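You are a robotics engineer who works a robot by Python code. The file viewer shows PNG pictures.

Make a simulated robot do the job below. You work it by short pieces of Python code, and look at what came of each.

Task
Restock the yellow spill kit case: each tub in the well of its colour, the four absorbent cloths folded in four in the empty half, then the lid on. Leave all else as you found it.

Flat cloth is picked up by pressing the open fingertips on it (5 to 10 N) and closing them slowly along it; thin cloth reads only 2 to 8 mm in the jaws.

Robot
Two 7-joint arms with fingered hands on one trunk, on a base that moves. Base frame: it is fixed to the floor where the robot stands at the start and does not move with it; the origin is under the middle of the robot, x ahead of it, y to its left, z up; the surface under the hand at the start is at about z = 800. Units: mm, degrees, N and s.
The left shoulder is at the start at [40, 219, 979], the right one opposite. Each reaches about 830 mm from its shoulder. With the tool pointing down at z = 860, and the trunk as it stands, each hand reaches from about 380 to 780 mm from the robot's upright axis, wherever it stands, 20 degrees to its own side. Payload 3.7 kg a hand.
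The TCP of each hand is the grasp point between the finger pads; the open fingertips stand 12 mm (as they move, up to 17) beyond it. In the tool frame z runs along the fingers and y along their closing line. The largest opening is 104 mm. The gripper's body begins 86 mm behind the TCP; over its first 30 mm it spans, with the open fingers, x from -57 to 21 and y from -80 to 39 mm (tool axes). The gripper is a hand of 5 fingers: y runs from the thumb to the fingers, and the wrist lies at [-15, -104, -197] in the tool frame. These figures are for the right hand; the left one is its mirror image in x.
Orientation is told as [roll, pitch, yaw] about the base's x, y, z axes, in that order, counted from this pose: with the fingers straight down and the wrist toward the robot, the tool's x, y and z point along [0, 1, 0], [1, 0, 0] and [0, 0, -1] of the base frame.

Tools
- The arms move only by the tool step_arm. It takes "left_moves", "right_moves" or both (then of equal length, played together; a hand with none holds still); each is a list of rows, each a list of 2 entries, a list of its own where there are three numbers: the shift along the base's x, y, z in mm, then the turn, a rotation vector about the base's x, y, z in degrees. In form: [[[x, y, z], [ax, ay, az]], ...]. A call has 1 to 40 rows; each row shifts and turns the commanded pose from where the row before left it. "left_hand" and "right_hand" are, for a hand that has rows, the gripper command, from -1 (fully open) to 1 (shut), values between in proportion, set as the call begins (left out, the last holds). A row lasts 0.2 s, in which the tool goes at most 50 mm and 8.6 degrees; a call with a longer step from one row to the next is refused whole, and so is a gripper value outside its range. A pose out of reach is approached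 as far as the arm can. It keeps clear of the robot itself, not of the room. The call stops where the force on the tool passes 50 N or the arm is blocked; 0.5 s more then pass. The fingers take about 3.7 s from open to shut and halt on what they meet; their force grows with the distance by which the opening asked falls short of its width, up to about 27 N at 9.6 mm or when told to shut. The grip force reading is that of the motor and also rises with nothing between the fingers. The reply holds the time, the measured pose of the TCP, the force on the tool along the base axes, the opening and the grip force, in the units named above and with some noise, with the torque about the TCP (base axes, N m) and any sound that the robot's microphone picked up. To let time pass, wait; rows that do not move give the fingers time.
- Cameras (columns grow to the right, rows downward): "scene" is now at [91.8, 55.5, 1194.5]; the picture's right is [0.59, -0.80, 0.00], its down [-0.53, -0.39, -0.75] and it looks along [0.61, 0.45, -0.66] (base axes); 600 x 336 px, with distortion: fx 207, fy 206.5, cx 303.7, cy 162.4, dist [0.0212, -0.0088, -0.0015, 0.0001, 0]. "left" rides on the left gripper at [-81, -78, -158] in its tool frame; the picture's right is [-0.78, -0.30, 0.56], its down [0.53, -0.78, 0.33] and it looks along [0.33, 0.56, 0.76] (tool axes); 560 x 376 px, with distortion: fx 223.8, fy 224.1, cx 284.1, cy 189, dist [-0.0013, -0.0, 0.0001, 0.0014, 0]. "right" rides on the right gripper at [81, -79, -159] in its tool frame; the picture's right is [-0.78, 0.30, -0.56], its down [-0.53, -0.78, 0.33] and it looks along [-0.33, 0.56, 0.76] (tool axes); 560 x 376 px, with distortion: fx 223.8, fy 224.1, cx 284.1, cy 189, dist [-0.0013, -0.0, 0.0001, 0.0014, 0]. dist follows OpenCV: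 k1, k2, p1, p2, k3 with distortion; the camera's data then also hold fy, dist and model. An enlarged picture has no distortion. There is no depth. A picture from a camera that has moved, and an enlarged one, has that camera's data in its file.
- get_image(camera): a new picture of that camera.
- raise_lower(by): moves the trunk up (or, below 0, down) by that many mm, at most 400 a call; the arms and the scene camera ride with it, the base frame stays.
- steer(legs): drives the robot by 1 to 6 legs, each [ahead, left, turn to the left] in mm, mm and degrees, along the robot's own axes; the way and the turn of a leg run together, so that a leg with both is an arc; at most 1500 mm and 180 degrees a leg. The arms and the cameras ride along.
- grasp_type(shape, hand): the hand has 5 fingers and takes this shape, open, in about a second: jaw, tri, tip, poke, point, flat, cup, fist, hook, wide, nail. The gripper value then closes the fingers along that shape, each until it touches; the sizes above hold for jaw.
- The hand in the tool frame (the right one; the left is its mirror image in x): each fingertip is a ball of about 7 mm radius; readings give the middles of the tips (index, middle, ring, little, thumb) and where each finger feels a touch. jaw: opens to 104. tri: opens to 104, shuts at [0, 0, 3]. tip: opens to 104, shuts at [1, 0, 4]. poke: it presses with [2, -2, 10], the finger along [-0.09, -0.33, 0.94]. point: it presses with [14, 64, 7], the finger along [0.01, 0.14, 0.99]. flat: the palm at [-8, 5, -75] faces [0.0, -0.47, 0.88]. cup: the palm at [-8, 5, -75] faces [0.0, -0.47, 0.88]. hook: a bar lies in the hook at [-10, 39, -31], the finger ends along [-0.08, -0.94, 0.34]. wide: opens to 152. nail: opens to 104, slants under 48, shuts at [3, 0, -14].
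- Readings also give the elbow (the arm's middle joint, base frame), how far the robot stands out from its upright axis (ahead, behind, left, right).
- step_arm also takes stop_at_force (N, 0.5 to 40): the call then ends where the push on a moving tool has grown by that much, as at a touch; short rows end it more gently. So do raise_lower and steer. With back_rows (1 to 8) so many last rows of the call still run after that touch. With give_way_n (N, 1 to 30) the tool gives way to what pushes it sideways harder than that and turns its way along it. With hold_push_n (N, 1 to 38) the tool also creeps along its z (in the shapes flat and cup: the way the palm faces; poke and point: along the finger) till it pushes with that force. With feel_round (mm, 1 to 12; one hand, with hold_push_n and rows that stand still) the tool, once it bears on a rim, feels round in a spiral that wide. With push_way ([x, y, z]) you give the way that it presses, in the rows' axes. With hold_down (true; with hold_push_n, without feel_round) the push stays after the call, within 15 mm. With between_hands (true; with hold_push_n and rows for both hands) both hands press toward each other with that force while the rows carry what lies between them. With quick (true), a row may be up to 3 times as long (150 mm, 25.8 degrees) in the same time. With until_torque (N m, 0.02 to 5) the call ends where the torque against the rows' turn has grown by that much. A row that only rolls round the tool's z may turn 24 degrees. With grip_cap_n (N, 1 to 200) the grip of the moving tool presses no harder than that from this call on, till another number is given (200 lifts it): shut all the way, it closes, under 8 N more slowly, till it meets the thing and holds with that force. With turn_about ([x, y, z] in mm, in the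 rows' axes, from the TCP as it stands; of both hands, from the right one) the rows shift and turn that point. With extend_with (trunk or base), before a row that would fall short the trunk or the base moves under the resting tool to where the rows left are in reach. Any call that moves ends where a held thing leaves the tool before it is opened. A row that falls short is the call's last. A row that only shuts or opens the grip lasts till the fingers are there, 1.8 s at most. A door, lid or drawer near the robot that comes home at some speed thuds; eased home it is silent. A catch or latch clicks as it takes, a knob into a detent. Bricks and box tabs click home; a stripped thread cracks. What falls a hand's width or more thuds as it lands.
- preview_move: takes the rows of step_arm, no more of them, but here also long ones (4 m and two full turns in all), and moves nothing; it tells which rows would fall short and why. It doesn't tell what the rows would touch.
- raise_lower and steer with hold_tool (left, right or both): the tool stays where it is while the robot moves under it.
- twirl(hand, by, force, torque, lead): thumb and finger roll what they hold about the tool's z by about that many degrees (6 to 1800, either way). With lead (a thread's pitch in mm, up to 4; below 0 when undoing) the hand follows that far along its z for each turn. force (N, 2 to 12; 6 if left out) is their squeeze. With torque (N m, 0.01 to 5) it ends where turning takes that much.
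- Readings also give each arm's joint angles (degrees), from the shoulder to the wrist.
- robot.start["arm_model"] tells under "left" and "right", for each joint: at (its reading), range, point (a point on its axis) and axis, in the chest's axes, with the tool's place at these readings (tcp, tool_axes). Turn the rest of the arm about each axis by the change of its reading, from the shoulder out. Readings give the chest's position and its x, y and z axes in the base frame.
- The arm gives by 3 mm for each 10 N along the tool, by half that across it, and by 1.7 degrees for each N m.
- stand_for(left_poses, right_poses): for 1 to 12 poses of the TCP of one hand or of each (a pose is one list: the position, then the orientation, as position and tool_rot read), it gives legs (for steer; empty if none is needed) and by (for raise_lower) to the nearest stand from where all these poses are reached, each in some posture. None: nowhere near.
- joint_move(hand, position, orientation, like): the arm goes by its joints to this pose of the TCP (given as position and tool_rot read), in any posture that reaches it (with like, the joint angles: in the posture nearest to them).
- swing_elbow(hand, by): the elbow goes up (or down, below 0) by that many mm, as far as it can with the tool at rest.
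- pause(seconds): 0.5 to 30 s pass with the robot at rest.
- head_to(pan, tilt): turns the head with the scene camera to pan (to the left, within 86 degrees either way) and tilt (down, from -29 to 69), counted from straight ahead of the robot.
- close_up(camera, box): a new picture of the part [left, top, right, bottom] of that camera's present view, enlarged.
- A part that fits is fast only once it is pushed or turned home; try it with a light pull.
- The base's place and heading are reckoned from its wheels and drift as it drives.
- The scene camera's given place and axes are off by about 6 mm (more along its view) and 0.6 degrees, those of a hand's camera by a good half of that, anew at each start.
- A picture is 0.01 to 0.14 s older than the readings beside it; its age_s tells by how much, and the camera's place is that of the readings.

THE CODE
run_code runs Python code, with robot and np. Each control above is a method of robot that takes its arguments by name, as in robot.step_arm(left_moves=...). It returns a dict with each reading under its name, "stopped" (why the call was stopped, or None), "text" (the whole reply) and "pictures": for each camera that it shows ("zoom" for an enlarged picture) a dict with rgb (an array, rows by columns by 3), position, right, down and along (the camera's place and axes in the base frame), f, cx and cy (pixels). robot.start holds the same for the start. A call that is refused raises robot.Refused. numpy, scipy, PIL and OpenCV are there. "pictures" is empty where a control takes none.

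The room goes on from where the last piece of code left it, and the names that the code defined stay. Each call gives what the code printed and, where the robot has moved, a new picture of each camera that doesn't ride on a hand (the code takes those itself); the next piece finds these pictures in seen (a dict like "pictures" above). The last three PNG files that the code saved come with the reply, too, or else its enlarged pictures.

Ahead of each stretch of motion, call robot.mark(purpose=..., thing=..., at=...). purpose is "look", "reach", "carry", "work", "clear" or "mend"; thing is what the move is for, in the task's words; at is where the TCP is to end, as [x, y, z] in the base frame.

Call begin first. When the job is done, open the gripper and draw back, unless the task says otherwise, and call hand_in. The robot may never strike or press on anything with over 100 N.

Request:
begin()

```text
The code runs in /workdir/runs/start0.
time: 0.0
left_position: [343.6, 507.8, 940.3]
left_tool_rot: [-0.2, 0.6, 0.0]
left_force: [0.0, 0.0, 0.0]
left_moment: [0.0, 0.0, 0.0]
left_width: 103.7
left_finger_force: 0.1
left_shape: jaw
left_fingertips: [[-5.7, 57.7, 2.5], [10.8, 59.5, 3.9], [28.5, 59.6, 0.3], [43.0, 57.7, -18.9], [0.1, -59.3, 2.0]]
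left_joint angles: [-13.1, 77.8, 58.7, 106.7, 84.8, -100.3, 6.4]
left_elbow: [39.0, 532.9, 928.0]
right_position: [423.3, 44.8, 1010.2]
right_tool_rot: [-0.3, 0.6, 0.0]
right_force: [0.0, 0.0, 0.0]
right_moment: [0.0, 0.0, 0.0]
right_width: 103.7
right_finger_force: 0.0
right_shape: jaw
right_fingertips: [[6.1, 58.1, 3.1], [-11.3, 59.2, 4.0], [-27.7, 58.6, -0.1], [-42.9, 56.9, -19.1], [0.1, -58.9, 2.0]]
right_joint angles: [117.8, 10.0, -76.6, 95.9, -97.5, 102.7, -96.0]
right_elbow: [317.1, -255.1, 1130.9]
trunk travel left (down, up): [-216.0, 255.0]
robot x, y, heading: [2.0, -1.2, 0.1]
stands out: [500.0, 430.0, 590.0, 310.0]
chest position: [0.4, 2.3, 978.8]
chest axes: [[1.0, 0.0, -0.0004], [0.0, 1.0, -0.0024], [0.0004, 0.0024, 1.0]]
head pan, tilt: [36.5, 41.1]
at 0 s; pictures: scene
```

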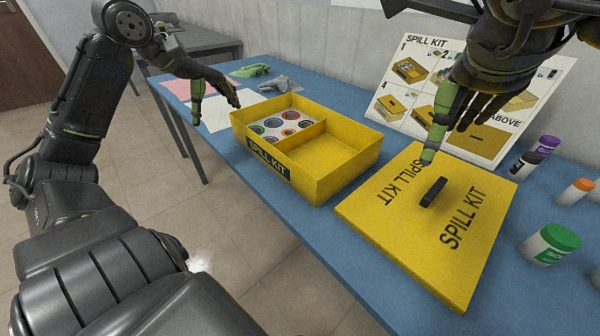

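```python
import numpy as np, cv2, json
from PIL import Image
print(robot.start.keys())
p=robot.start['pictures']['scene']
print({k:(v if k!='rgb' else v.shape) for k,v in p.items()})
print(robot.start['arm_model'])
def save(pic,name,scale=1):
    im=Image.fromarray(pic['rgb'] if isinstance(pic,dict) else pic)
    if scale!=1: im=im.resize((int(im.width*scale),int(im.height*scale)),Image.LANCZOS)
    im.save(name)
r=robot.close_up(camera='scene',box=[360,20,600,190]); z1=r['pictures']['zoom']; print({k:(v if k!='rgb' else v.shape) for k,v in z1.items()}); save(z1,'a.png')
L0=robot.get_image(camera='left')['pictures']['left']; save(L0,'b.png',2)
R0=robot.get_image(camera='right')['pictures']['right']; save(R0,'c.png',2)
```

```text
dict_keys(['stopped', 'text', 'time', 'left_position', 'left_tool_rot', 'left_force', 'left_moment', 'left_width', 'left_finger_force', 'left_shape', 'left_fingertips', 'left_joint angles', 'left_elbow', 'right_position', 'right_tool_rot', 'right_force', 'right_moment', 'right_width', 'right_finger_force', 'right_shape', 'right_fingertips', 'right_joint angles', 'right_elbow', 'trunk travel left (down, up)', 'robot x, y, heading', 'stands out', 'chest position', 'chest axes', 'head pan, tilt', 'pictures', 'arm_model'])
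{'position': array([  91.8,   55.5, 1194.5]), 'right': array([ 0.5943, -0.8043,  0.0017]), 'down': array([-0.5286, -0.3922, -0.7528]), 'along': array([ 0.6061,  0.4465, -0.6582]), 'f': 207.0, 'cx': 303.7, 'cy': 162.4, 'fy': 206.5, 'dist': array([ 0.0212, -0.0088, -0.0015,  0.0001,  0.    ]), 'model': 'radial', 'age_s': 0.054, 'rgb': (336, 600, 3)}
{'left': {'at': [-13.12, 77.79, 58.7, 106.73, 84.82, -100.32, 6.38], 'range': [[-66.0, 170.0], [-23.0, 147.0], [-147.0, 147.0], [2.0, 144.0], [-164.0, 164.0], [-115.0, 115.0], [-172.0, 172.0]], 'point': [[39.6, 148.3, 1.0], [39.6, 216.8, 1.1], [35.1, 309.9, -18.3], [38.3, 530.6, -49.6], [105.1, 540.0, 18.5], [240.4, 518.2, 162.9], [273.1, 518.2, 118.7]], 'axis': [[0.0, -1.0, -0.0024], [0.974, 0.0005, -0.2266], [0.0479, -0.9779, 0.2037], [0.7172, -0.1083, -0.6884], [-0.6796, 0.11, -0.7253], [-0.0889, -0.9938, -0.0674], [-0.5946, -0.0013, 0.804]], 'slides': [False, False, False, False, False, False, False], 'tcp': [343.1, 503.5, -35.3], 'tool_axes': [[-0.0004, 1.0, 0.0013], [1.0, 0.0004, -0.0089], [-0.0089, 0.0013, -1.0]]}, 'right': {'at': [117.79, 9.96, -76.59, 95.92, -97.47, 102.75, -95.97], 'range': [[-66.0, 170.0], [-23.0, 147.0], [-147.0, 147.0], [2.0, 144.0], [-164.0, 164.0], [-115.0, 115.0], [-172.0, 172.0]], 'point': [[39.6, -152.9, 0.2], [39.6, -221.5, 0.1], [122.5, -238.0, 43.8], [316.8, -257.5, 151.4], [329.6, -168.1, 183.4], [319.7, 25.1, 230.6], [352.4, 25.1, 186.3]], 'axis': [[0.0, -1.0, -0.0024], [0.4666, 0.0021, -0.8845], [0.8711, -0.174, 0.4592], [-0.4894, -0.2304, 0.8411], [-0.0494, 0.9703, 0.237], [-0.7996, 0.1038, -0.5914], [0.5946, -0.0007, -0.804]], 'slides': [False, False, False, False, False, False, False], 'tcp': [422.4, 39.9, 32.4], 'tool_axes': [[0.0002, 1.0, -0.0008], [1.0, -0.0002, -0.009], [-0.009, -0.0008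, -1.0]]}}
{'position': array([  91.8,   55.5, 1194.5]), 'right': array([ 0.5943, -0.8043,  0.0017]), 'down': array([-0.5286, -0.3922, -0.7528]), 'along': array([ 0.6061,  0.4465, -0.6582]), 'f': 403.8, 'cx': -34.9, 'cy': 276.9, 'age_s': 0.054, 'rgb': (332, 600, 3)}
at 0 s; pictures: a.png, b.png, c.png
```

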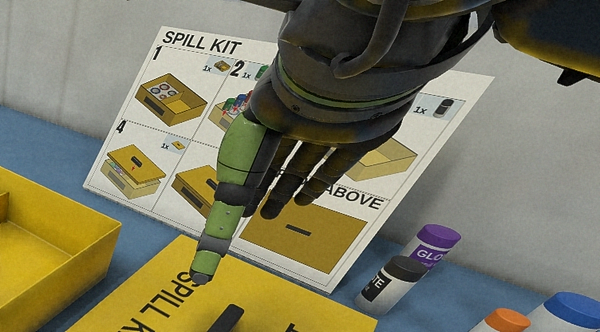

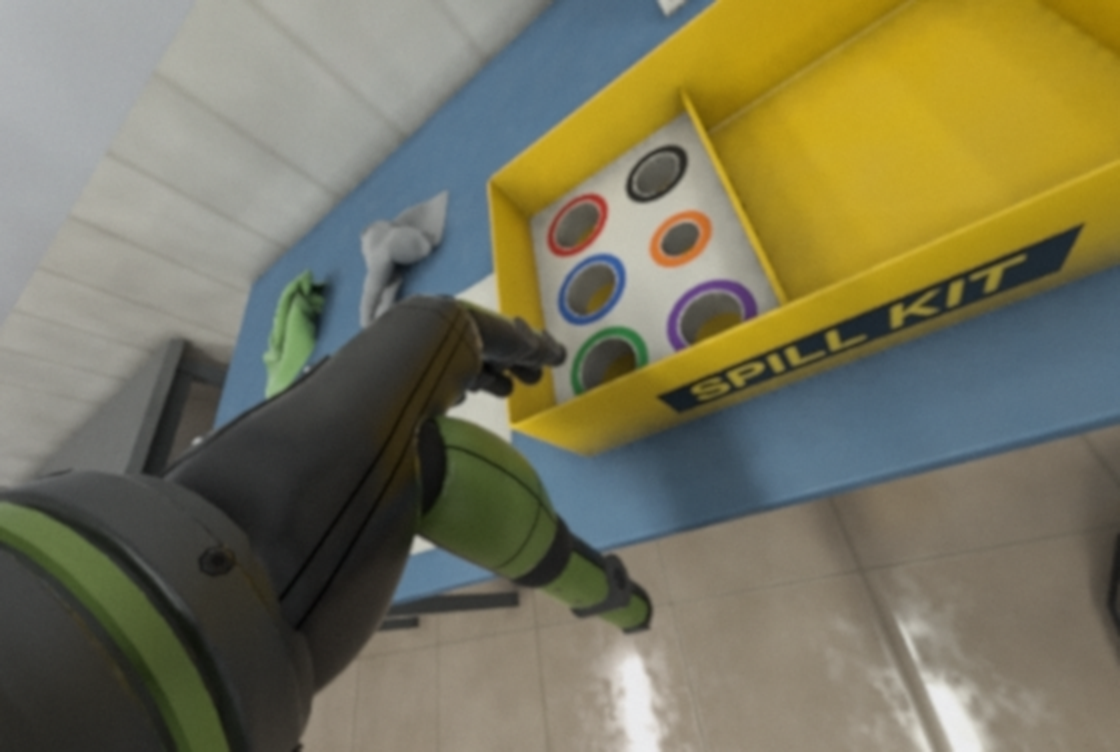

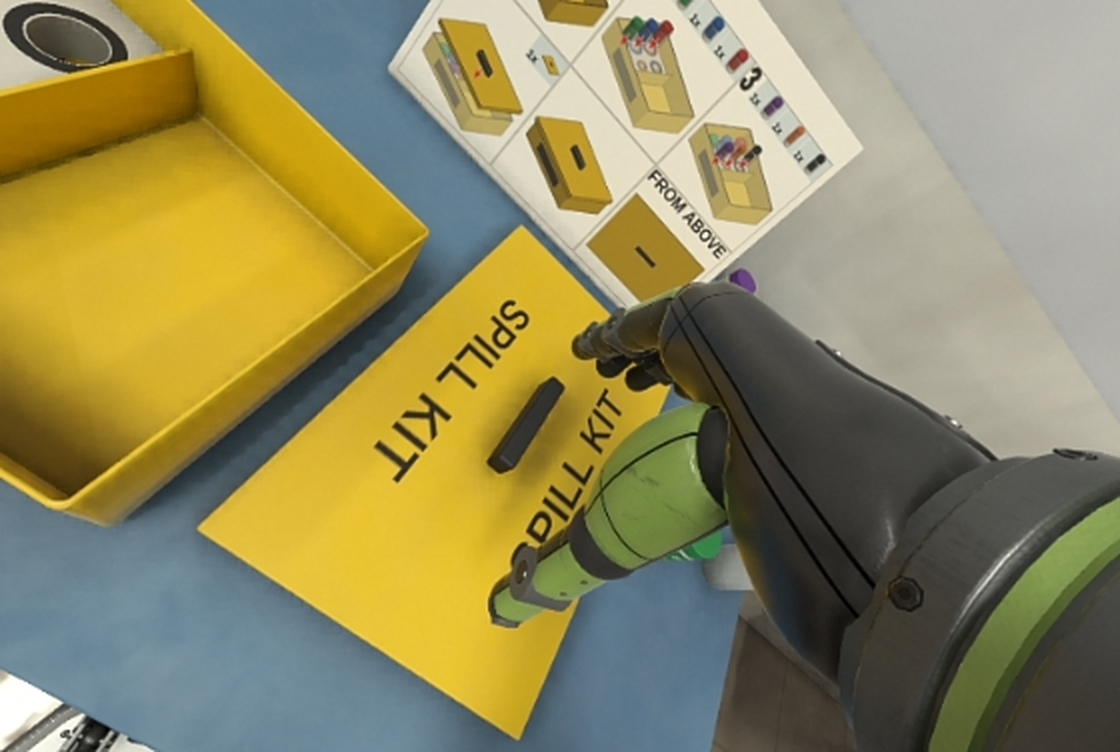

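```python
S0=robot.start['pictures']['scene']
def zoom(cam,box,name=None,scale=1):
    z=robot.close_up(camera=cam,box=box)['pictures']['zoom']
    if name: save(z,name,scale)
    return z
Zc0=zoom('scene',[150,45,330,146],'a.png',2)
Zb0=zoom('scene',[210,80,400,215],'b.png',2)
Zi=zoom('right',[190,0,440,170],'c.png',2)
```

```text
at 0 s; pictures: a.png, b.png, c.png
```

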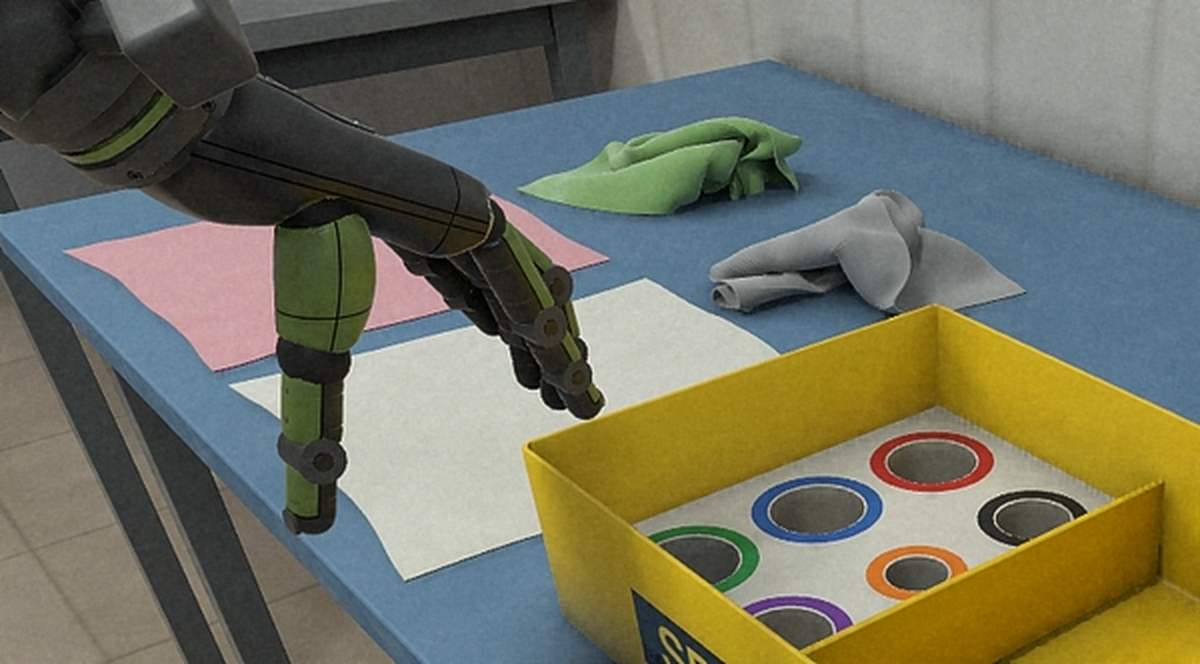

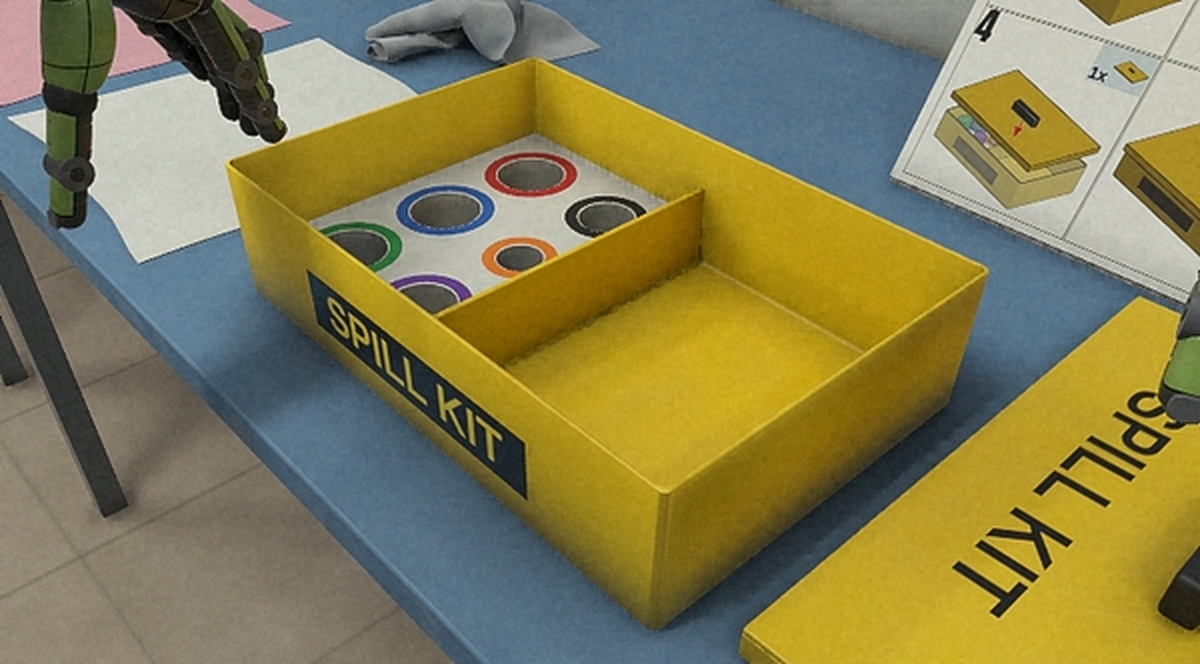

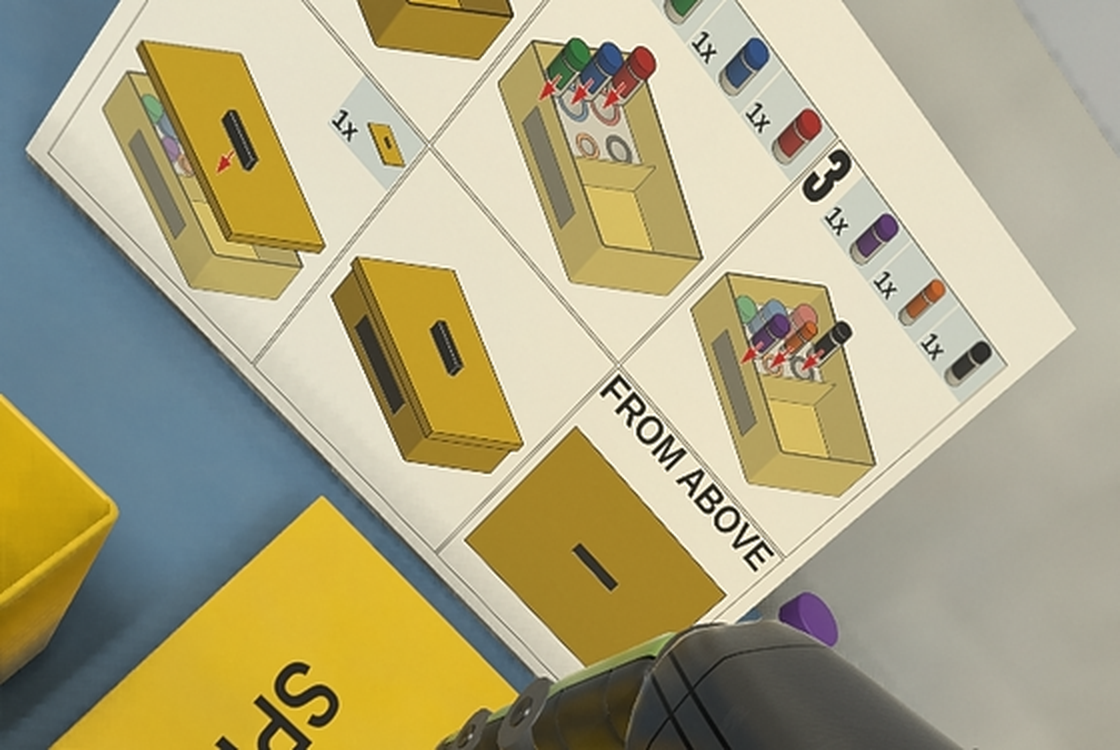

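```python
robot.mark(purpose="look",thing="tubs",at=[423,45,1010])
r=robot.head_to(pan=-15,tilt=41)
print(r['text'])
S1=robot.get_image(camera='scene')['pictures']['scene']; save(S1,'a.png',2)
print({k:(v if k!='rgb' else v.shape) for k,v in S1.items()})
```

```text
time: 1.6
left_position: [343.8, 507.4, 940.0]
left_tool_rot: [-0.3, 0.6, 0.0]
left_force: [0.0, 0.1, 0.0]
left_moment: [-0.02, 0.0, -0.01]
left_width: 103.7
left_finger_force: 0.1
left_shape: jaw
left_fingertips: [[-5.7, 57.7, 2.5], [10.8, 59.5, 3.9], [28.5, 59.6, 0.3], [43.0, 57.7, -18.9], [0.1, -59.3, 2.0]]
left_joint angles: [-13.1, 77.8, 58.6, 106.7, 84.9, -100.3, 6.4]
left_elbow: [39.0, 532.9, 928.0]
right_position: [423.5, 44.4, 1010.4]
right_tool_rot: [-0.4, 0.6, 0.0]
right_force: [0.0, 0.2, 0.1]
right_moment: [-0.02, 0.01, -0.01]
right_width: 103.7
right_finger_force: 0.0
right_shape: jaw
right_fingertips: [[6.1, 58.1, 3.1], [-11.3, 59.2, 4.0], [-27.7, 58.6, -0.1], [-42.9, 56.9, -19.1], [0.1, -58.9, 2.0]]
right_joint angles: [117.8, 10.0, -76.6, 95.8, -97.4, 102.8, -96.1]
right_elbow: [317.1, -255.1, 1130.9]
trunk travel left (down, up): [-216.0, 255.0]
robot x, y, heading: [2.0, -1.2, 0.1]
stands out: [500.0, 430.0, 590.0, 310.0]
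chest position: [0.4, 2.3, 978.8]
chest axes: [[1.0, 0.0, -0.0004], [0.0, 1.0, -0.0023], [0.0004, 0.0023, 1.0]]
head pan, tilt: [-15.0, 41.1]
{'position': array([ 106.2,  -20.1, 1194.6]), 'right': array([-0.2583, -0.9661,  0.0023]), 'down': array([-0.6349,  0.1679, -0.7541]), 'along': array([ 0.7281, -0.1963, -0.6567]), 'f': 207.0, 'cx': 303.7, 'cy': 162.4, 'fy': 206.5, 'dist': array([ 0.0212, -0.0088, -0.0015,  0.0001,  0.    ]), 'model': 'radial', 'age_s': 0.055, 'rgb': (336, 600, 3)}
at 2 s; pictures: scene, a.png
```

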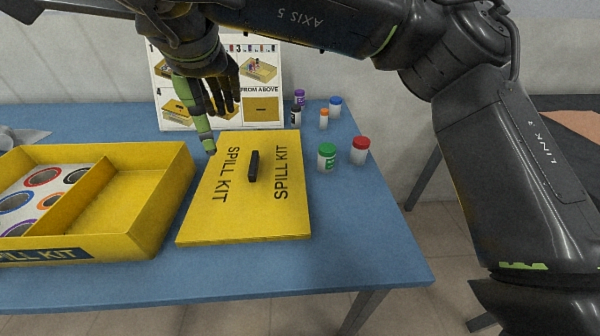

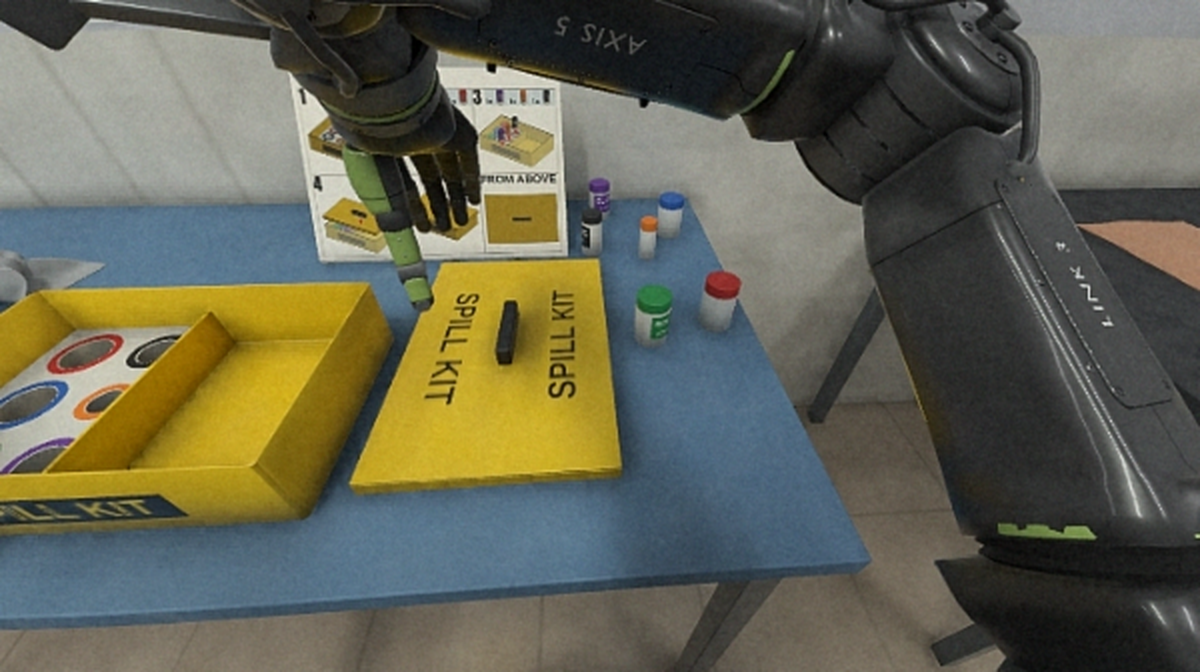

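```python
from scipy.spatial.transform import Rotation as Rot
def Kof(p):
    return np.array([[p['f'],0,p['cx']],[0,p.get('fy',p['f']),p['cy']],[0,0,1.]])
def Rof(p):
    M=np.array([p['right'],p['down'],p['along']],float).T
    U,_,Vt=np.linalg.svd(M); return U@Vt
def ray(p,u,v):
    d=p.get('dist',None)
    if d is not None:
        xy=cv2.undistortPoints(np.array([[[u,v]]],float),Kof(p),np.array(d,float))[0,0]
    else:
        xy=[(u-p['cx'])/p['f'],(v-p['cy'])/p.get('fy',p['f'])]
    w=Rof(p)@np.array([xy[0],xy[1],1.]); return np.array(p['position'],float),w/np.linalg.norm(w)
def unscale(u,v,s): return (u+0.5)/s-0.5,(v+0.5)/s-0.5
def onz(p,u,v,z,s=1):
    o,w=ray(p,*unscale(u,v,s)); t=(z-o[2])/w[2]; return o+t*w
def proj(p,P,s=1):
    P=np.atleast_2d(np.array(P,float)); c=(P-np.array(p['position']))@Rof(p)
    d=p.get('dist',None)
    uv,_=cv2.projectPoints(c.reshape(-1,1,3),np.zeros(3),np.zeros(3),Kof(p),np.array(d,float) if d is not None else np.zeros(5))
    return (uv.reshape(-1,2)+0.5)*s-0.5
def tri(obs):
    A=np.zeros((3,3));b=np.zeros(3);rs=[]
    for p,u,v,s in obs:
        o,w=ray(p,*unscale(u,v,s)); M=np.eye(3)-np.outer(w,w); A+=M;b+=M@o; rs.append((o,M))
    X=np.linalg.solve(A,b); return X,[round(float(np.linalg.norm(M@(X-o))),1) for o,M in rs]
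np.set_printoptions(precision=1,suppress=True)
Zt1=zoom('scene',[275,80,385,142],'a.png',2)
Zt2=zoom('scene',[295,122,395,180],'b.png',2)
def topview(p,z,x0,x1,y0,y1,res=1.0,grid=50):
    # image: up=+x, left=+y
    xs=np.arange(x1,x0,-res); ys=np.arange(y1,y0,-res)
    X,Y=np.meshgrid(xs,ys,indexing='ij')
    P=np.stack([X,Y,np.full_like(X,z)],-1).reshape(-1,3)
    c=(P-np.array(p['position']))@Rof(p)
    x=c[:,0]/c[:,2]; y=c[:,1]/c[:,2]
    d=p.get('dist',None)
    if d is not None:
        r2=x*x+y*y; k=1+d[0]*r2+d[1]*r2*r2+d[4]*r2**3
        x,y=x*k+2*d[2]*x*y+d[3]*(r2+2*x*x), y*k+d[2]*(r2+2*y*y)+2*d[3]*x*y
        bad=(c[:,2]<=1)|(r2>3.5)
    else: bad=c[:,2]<=1
    u=x*p['f']+p['cx']; v=y*p.get('fy',p['f'])+p['cy']; u[bad]=-100
    im=cv2.remap(p['rgb'],u.reshape(X.shape).astype(np.float32),v.reshape(X.shape).astype(np.float32),cv2.INTER_CUBIC)
    im=np.ascontiguousarray(im)
    if grid:
        ov=im.copy()
        for gx in np.arange(np.ceil(x0/grid)*grid,x1,grid):
            r=int(round((x1-gx)/res)); cv2.line(ov,(0,r),(im.shape[1],r),(255,255,255),1)
        for gy in np.arange(np.ceil(y0/grid)*grid,y1,grid):
            r=int(round((y1-gy)/res)); cv2.line(ov,(r,0),(r,im.shape[0]),(255,255,255),1)
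        im=cv2.addWeighted(ov,0.3,im,0.7,0)
        for gx in np.arange(np.ceil(x0/grid)*grid,x1,grid):
            r=int(round((x1-gx)/res)); cv2.putText(im,str(int(gx)),(2,r-2),0,0.4,(255,0,0),1)
        for gy in np.arange(np.ceil(y0/grid)*grid,y1,grid):
            r=int(round((y1-gy)/res)); cv2.putText(im,str(int(gy)),(r+2,12),0,0.4,(255,0,0),1)
    return im
# table height from lid corners / case corners
print(tri([(S0,335,208,1),(S1,351,485,2),(R0,198,528,2)]))
print(tri([(S0,417,141,1),(S1,441,263,2),(R0,522,226,2)]))
print(tri([(S0,466,309,1),(S1,621,468,2),(R0,520,740,2)]))
print('case top FR',tri([(Zb0,668,492,2),(S1,254,464,2),(R0,62,505,2)]))
print('case top BR',tri([(Zb0,988,269,2),(S1,369,283,2),(R0,429,232,2)]))
print('case bot FR',tri([(Zb0,655,630,2),(S1,303,517,2),(R0,108,526,2)]))
print('case top BL',tri([(Zb0,534,58,2),(S1,38,292,2),(L0,488,180,2)]))
print('case top FL',tri([(Zb0,227,163,2),(L0,511,430,2)]))
```

```text
(array([355.2, 160.3, 823.9]), [3.7, 1.9, 3.0])
(array([715.9,  88.8, 831.4]), [4.8, 4.5, 1.2])
(array([309.5, -88.7, 824.2]), [2.5, 0.9, 3.2])
case top FR (array([342.8, 198.9, 898. ]), [3.5, 2.2, 3.1])
case top BR (array([573.5, 151.7, 901.8]), [4.2, 3.7, 1.3])
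case bot FR (array([339.7, 198.9, 812.5]), [4.3, 3.8, 4.1])
case top BL (array([653.2, 522.2, 895. ]), [1.6, 7.4, 6.5])
case top FL (array([404.1, 559.6, 902.4]), [2.1, 2.1])
at 2 s; pictures: a.png, b.png
```

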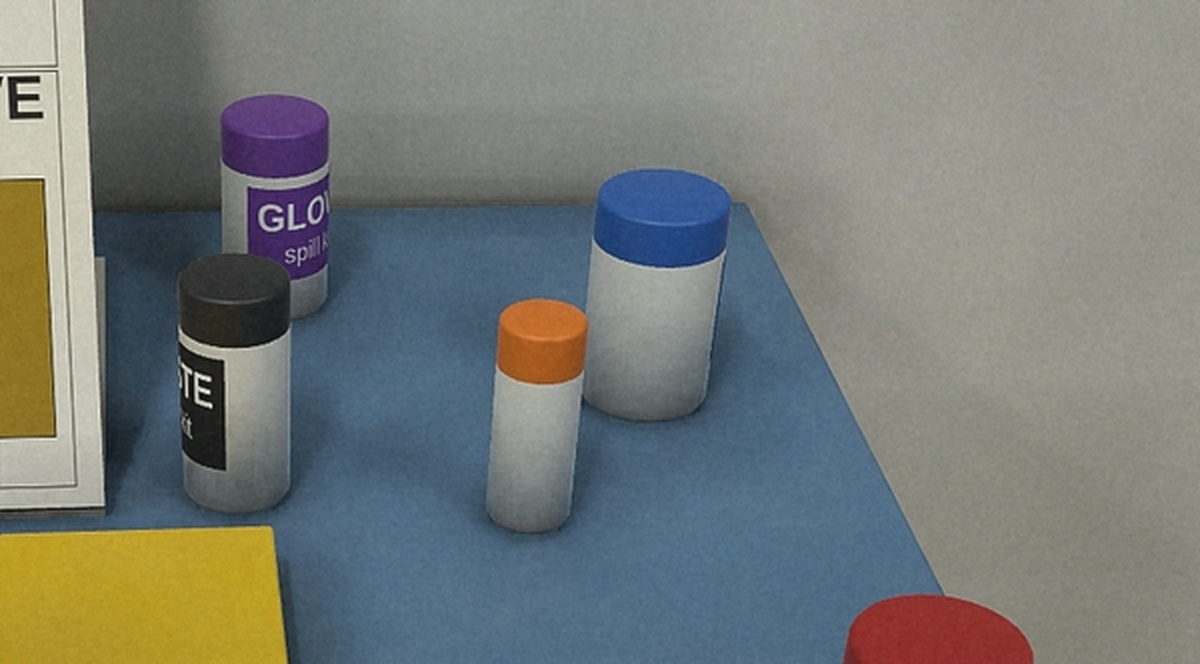

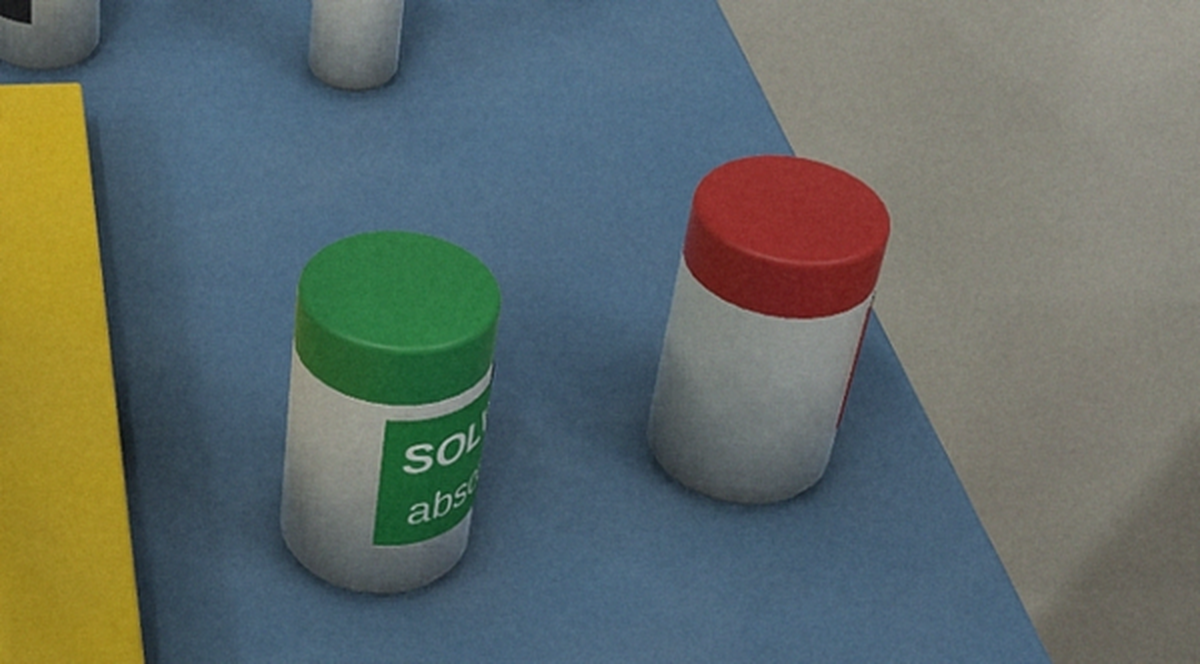

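```python
a=topview(S0,803,200,1100,-400,1300,1.5,100); save(a,'a.png')
b=topview(S1,803,150,1000,-500,700,1.2,100); save(b,'b.png')
c=topview(Zc0,803,300,1100,500,1400,1.0,50); save(c,'c.png')
```

```text
at 2 s; pictures: a.png, b.png, c.png
```

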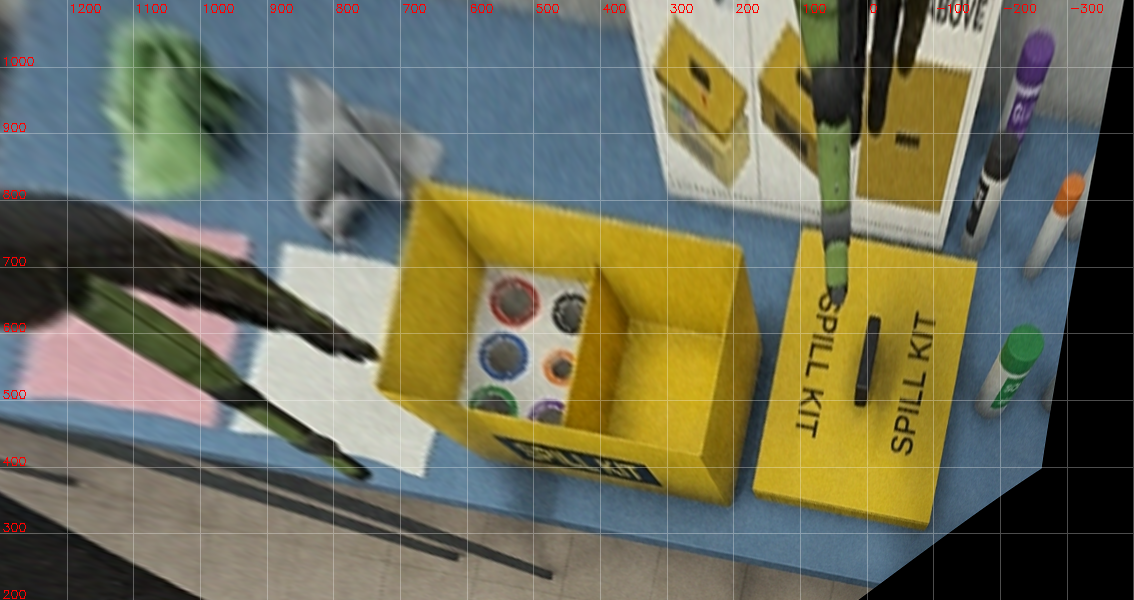

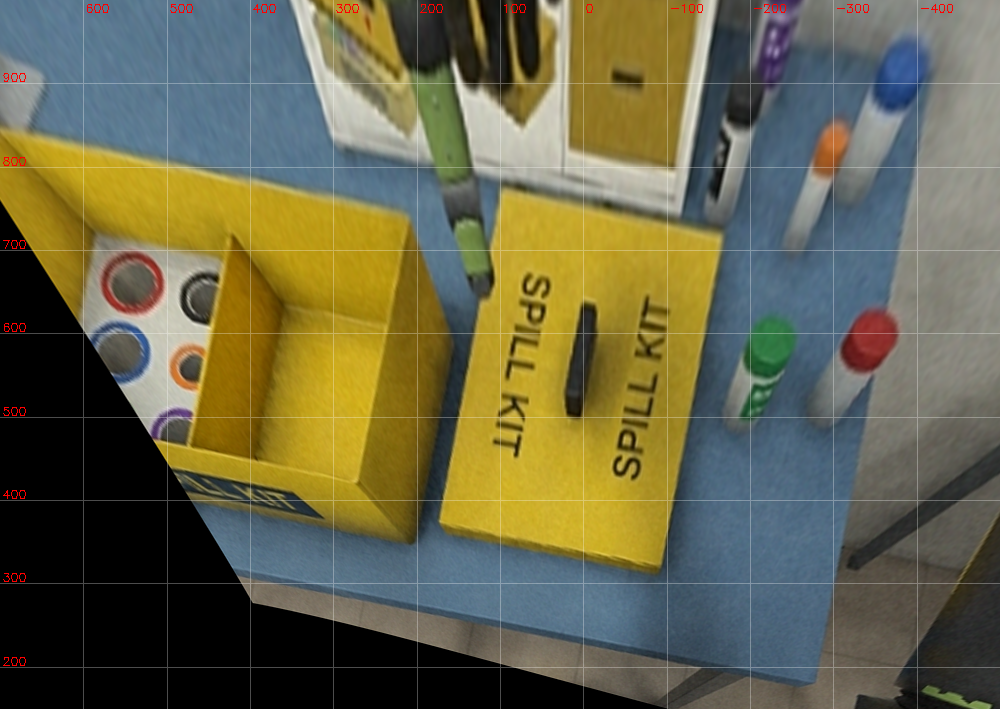

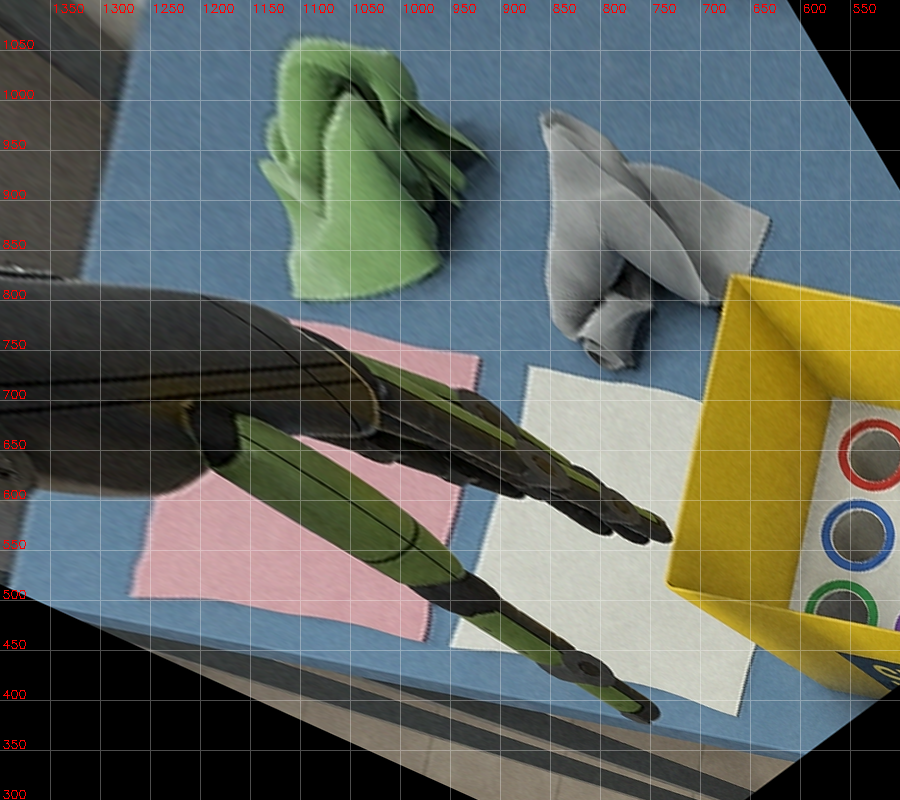

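```python
ZLw=zoom('left',[235,35,415,225],'a.png',2)
Zr1=zoom('right',[0,280,150,376],'b.png',2)
Zl2=zoom('left',[400,200,560,376],'c.png',2)
print(ZLw['rgb'].shape)
```

```text
(375, 560, 3)
at 2 s; pictures: a.png, b.png, c.png
```

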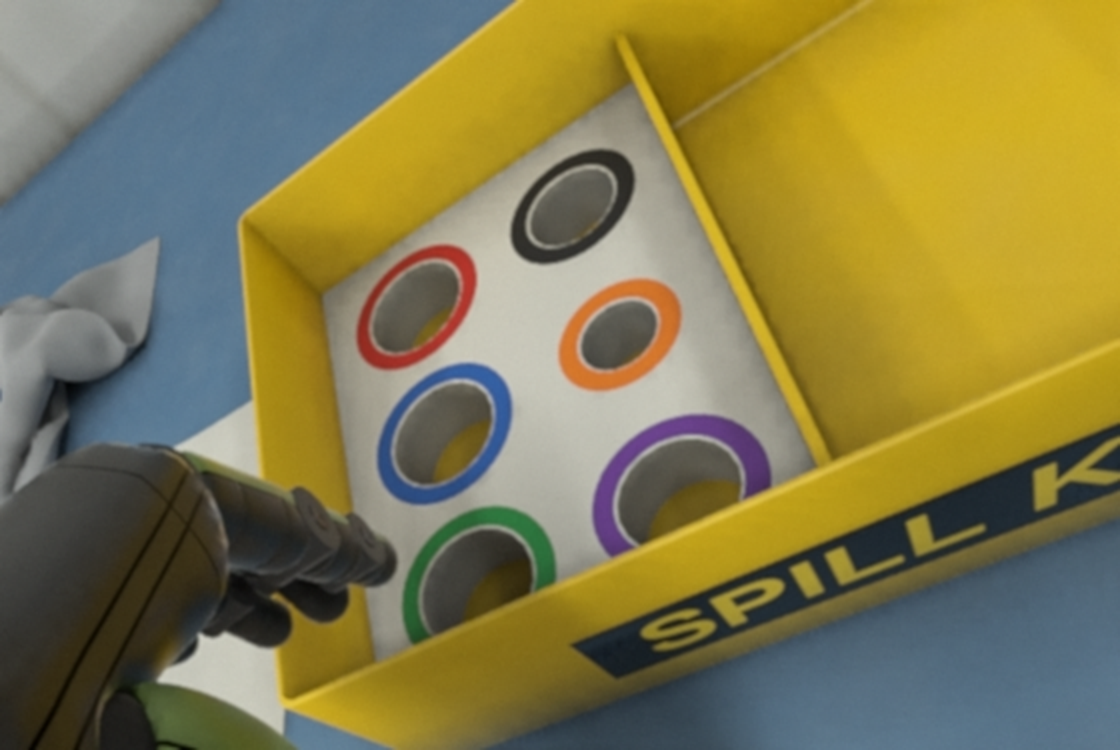

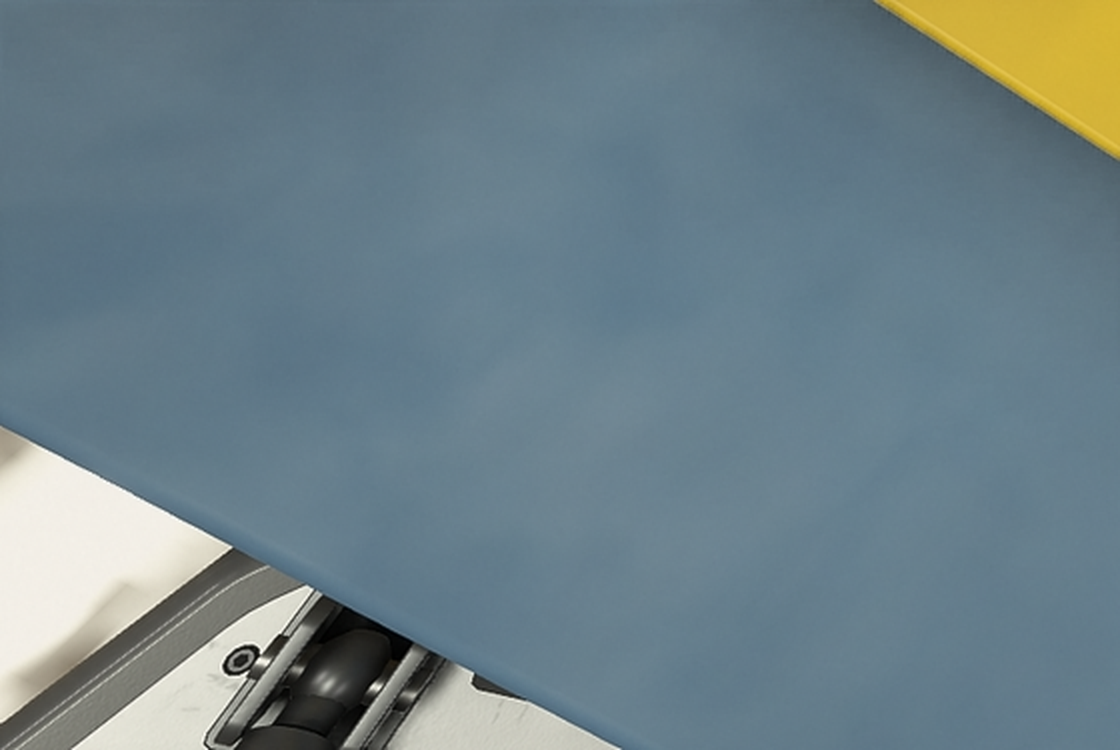

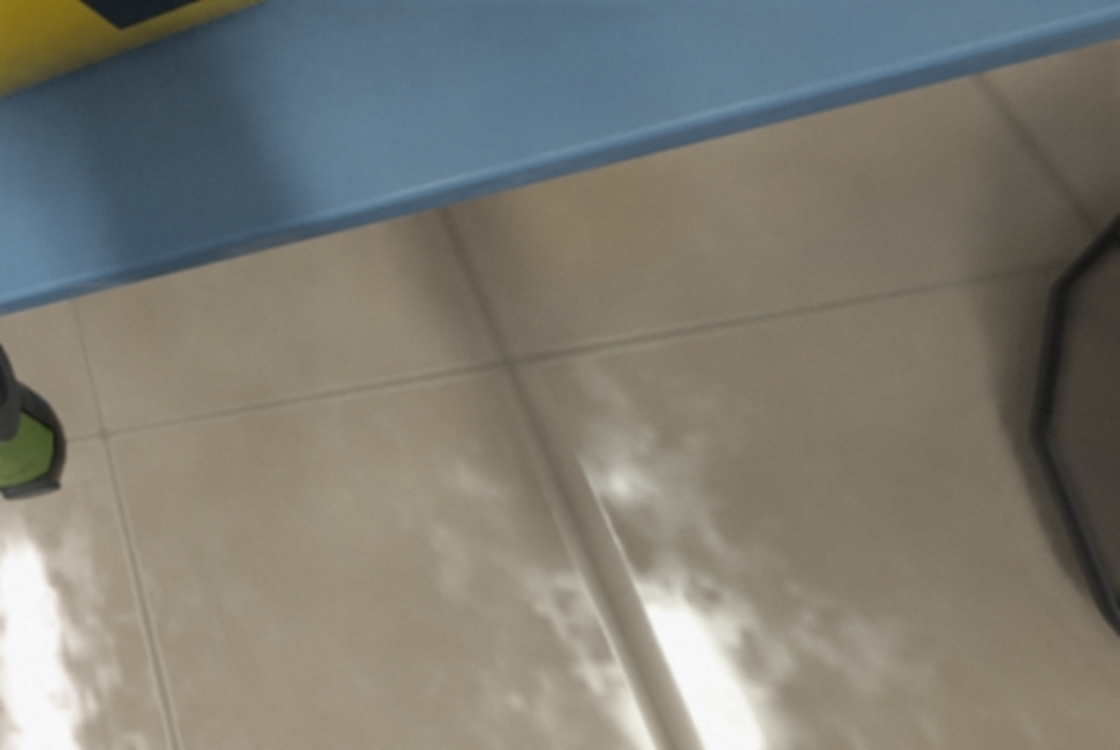

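```python
for z in (50,150,250):
    print(z,[onz(Zl2,u,v,z,2) for u,v in [(1118,220),(1055,285),(1035,440),(1118,635)]])
for z in (150,250,350):
    print(z,[onz(Zr1,u,v,z,2) for u,v in [(0,722),(235,548),(350,660)]])
W={'red':[(ZLw,417,307,2),(Zc0,932,461,2),(S1,85,353,2)],
'blue':[(ZLw,444,434,2),(Zc0,817,509,2),(S1,30,403,2)],
'black':[(ZLw,572,206,2),(Zc0,1032,517,2)],
'orange':[(ZLw,620,334,2),(Zc0,917,574,2)],}
for k,o in W.items(): print(k,tri(o))
print('insert corner BL',tri([(ZLw,323,293,2),(Zc0,939,407,2)]))
print('div top back',tri([(ZLw,622,37,2),(Zc0,1161,481,2),(R0,187,48,2),(S1,210,312,2)]))
print('rim BL',tri([(ZLw,242,219,2),(Zc0,936,306,2)]))
print('rim FL',tri([(ZLw,284,704,2),(Zc0,526,446,2)]))
print('floor back div',tri([(ZLw,676,125,2),(Zc0,1162,580,2),(R0,201,117,2)]))

# kinematics
AM=robot.start['arm_model']
def fk(side,q):
    m=AM[side]; R=np.eye(3); t=np.zeros(3); pts=[];axs=[]
    for i in range(7):
        p=np.array(m['point'][i]); a=np.array(m['axis'][i]); a=a/np.linalg.norm(a)
        pts.append(R@p+t); axs.append(R@a)
        Ri=Rot.from_rotvec(a*np.radians(q[i]-m['at'][i])).as_matrix()
        t=R@(p-Ri@p)+t; R=R@Ri
    return R@np.array(m['tcp'])+t, R@np.array(m['tool_axes']).T, np.array(pts), np.array(axs)
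R0tool=np.array([[0,1,0],[1,0,0],[0,0,-1.]]).T
def Rtool(rpy): return Rot.from_euler('xyz',rpy,degrees=True).as_matrix()@R0tool
def rpy_of(R): return Rot.from_matrix(R@R0tool.T).as_euler('xyz',degrees=True)
for s in ('left','right'):
    p,R,pts,ax=fk(s,AM[s]['at']); print(s,p,rpy_of(R)); print(np.linalg.norm(np.diff(pts,axis=0),axis=1), np.linalg.norm(pts[5]-pts[1]),np.linalg.norm(pts[3]-pts[1]),np.linalg.norm(pts[5]-pts[3]))
    print(R.T@(pts[5]-p),R.T@(pts[6]-p))
```

```text
50 [array([230.3,  75.7,  50. ]), array([207.5, 131.6,  50. ]), array([130. , 206.8,  50. ]), array([ 25.6, 246.7,  50. ])]
150 [array([233.9, 109.1, 150. ]), array([213.3, 159.8, 150. ]), array([143.2, 227.8, 150. ]), array([ 48.7, 263.9, 150. ])]
250 [array([237.5, 142.6, 250. ]), array([219. , 187.9, 250. ]), array([156.3, 248.7, 250. ]), array([ 71.8, 281. , 250. ])]
150 [array([ 62.7, 242.8, 150. ]), array([121. , 217.7, 150. ]), array([ 98.5, 161.8, 150. ])]
250 [array([ 90.6, 231.2, 250. ]), array([143.2, 208.6, 250. ]), array([122.9, 158.2, 250. ])]
350 [array([118.5, 219.7, 350. ]), array([165.4, 199.5, 350. ]), array([147.3, 154.6, 350. ])]
red (array([591.8, 478.9, 841.9]), [7.0, 1.0, 8.0])
blue (array([520.1, 493.2, 841. ]), [6.2, 2.2, 7.8])
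black (array([575.3, 403.6, 839.1]), [2.4, 2.4])
orange (array([502.3, 417.2, 839.3]), [1.5, 1.5])
insert corner BL (array([643. , 517.7, 837.6]), [2.4, 2.4])
div top back (array([616.4, 351.7, 858.9]), [5.5, 2.2, 3.8, 7.5])
rim BL (array([646.8, 520.4, 893.3]), [3.4, 3.4])
rim FL (array([405.6, 559. , 902.4]), [1.3, 1.3])
floor back div (array([615. , 346.1, 801.8]), [1.3, 3.6, 3.4])
left [343.1 503.5 -35.3] [0.1 0.5 0. ]
[ 68.5  95.2 222.9  95.9 199.1  55. ] 396.6633837399162 317.872018271505 293.5207318061196
[  15.  -104.5 -197.3] [  14.9  -71.4 -153.4]
right [422.4  39.9  32.4] [-0.   0.5 -0. ]
[ 68.6  95.2 223.   95.8 199.1  55.1] 438.6317589960854 317.8482814174083 293.50265756888814
[ -15.  -104.5 -197.3] [ -14.9  -71.4 -153.3]
at 2 s; pictures: none, as the robot has not moved
```

```python
robot.mark(purpose="look",thing="room between robot and table",at=[423,45,1010])
r=robot.head_to(pan=10,tilt=69)
S2=robot.get_image(camera='scene')['pictures']['scene']; save(S2,'a.png',2)
print({k:(v if k!='rgb' else v.shape) for k,v in S2.items()})
```

```text
{'position': array([  77.6,   12.8, 1158.4]), 'right': array([ 0.2, -1. ,  0. ]), 'down': array([-0.9, -0.2, -0.4]), 'along': array([ 0.4,  0.1, -0.9]), 'f': 207.0, 'cx': 303.7, 'cy': 162.4, 'fy': 206.5, 'dist': array([ 0., -0., -0.,  0.,  0.]), 'model': 'radial', 'age_s': 0.043, 'rgb': (336, 600, 3)}
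at 3 s; pictures: scene, a.png
```

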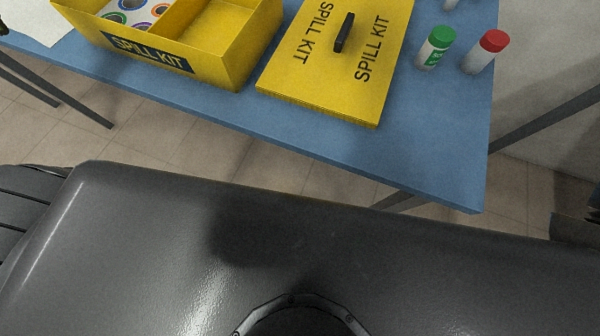

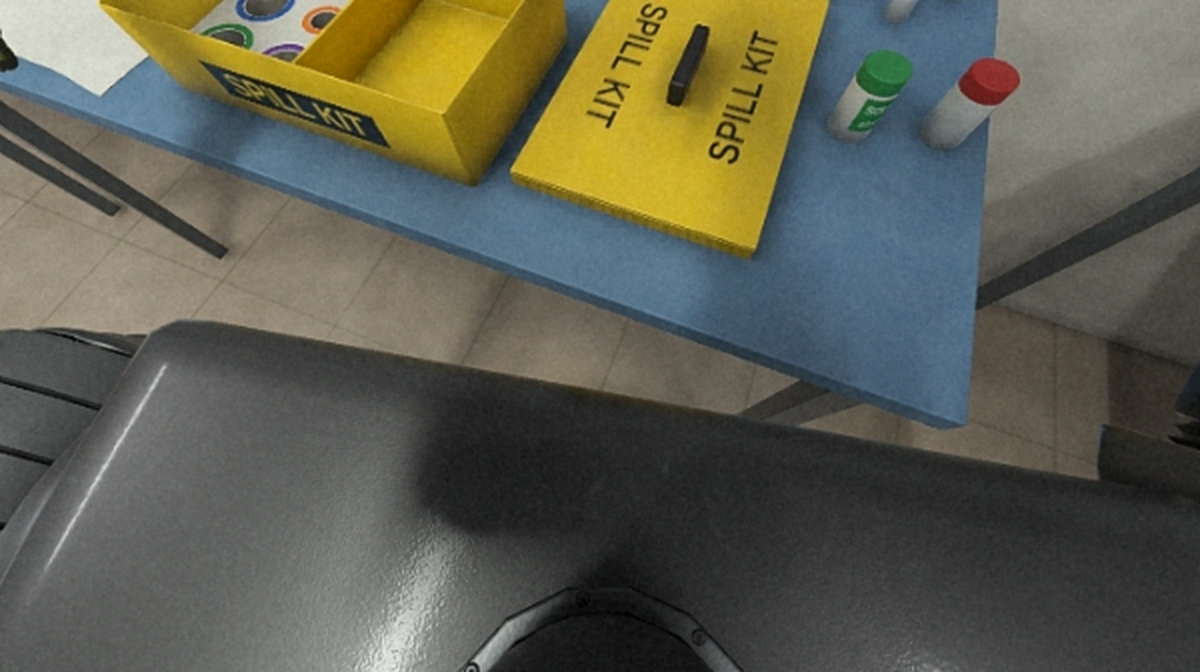

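```python
np.set_printoptions(precision=1,suppress=True,linewidth=200)
for z in (1010,1040,1070): print(z,[onz(S2,u,v,z,2) for u,v in [(170,322),(600,392),(1100,485)]])
Zs2a=zoom('scene',[400,0,530,90],'a.png',2)
Zs2b=zoom('scene',[230,0,430,140],'b.png',2)
Zs2c=zoom('scene',[40,0,300,110],'c.png',2)
```

```text
1010 [array([ 106.5,  186.4, 1010. ]), array([ 108.4,   20.8, 1010. ]), array([ 106.4, -148.2, 1010. ])]
1040 [array([ 100.7,  151.3, 1040. ]), array([ 102.1,   19.2, 1040. ]), array([ 100.6, -115.7, 1040. ])]
1070 [array([  94.8,  116.2, 1070. ]), array([  95.9,   17.6, 1070. ]), array([  94.8,  -83.1, 1070. ])]
at 3 s; pictures: a.png, b.png, c.png
```

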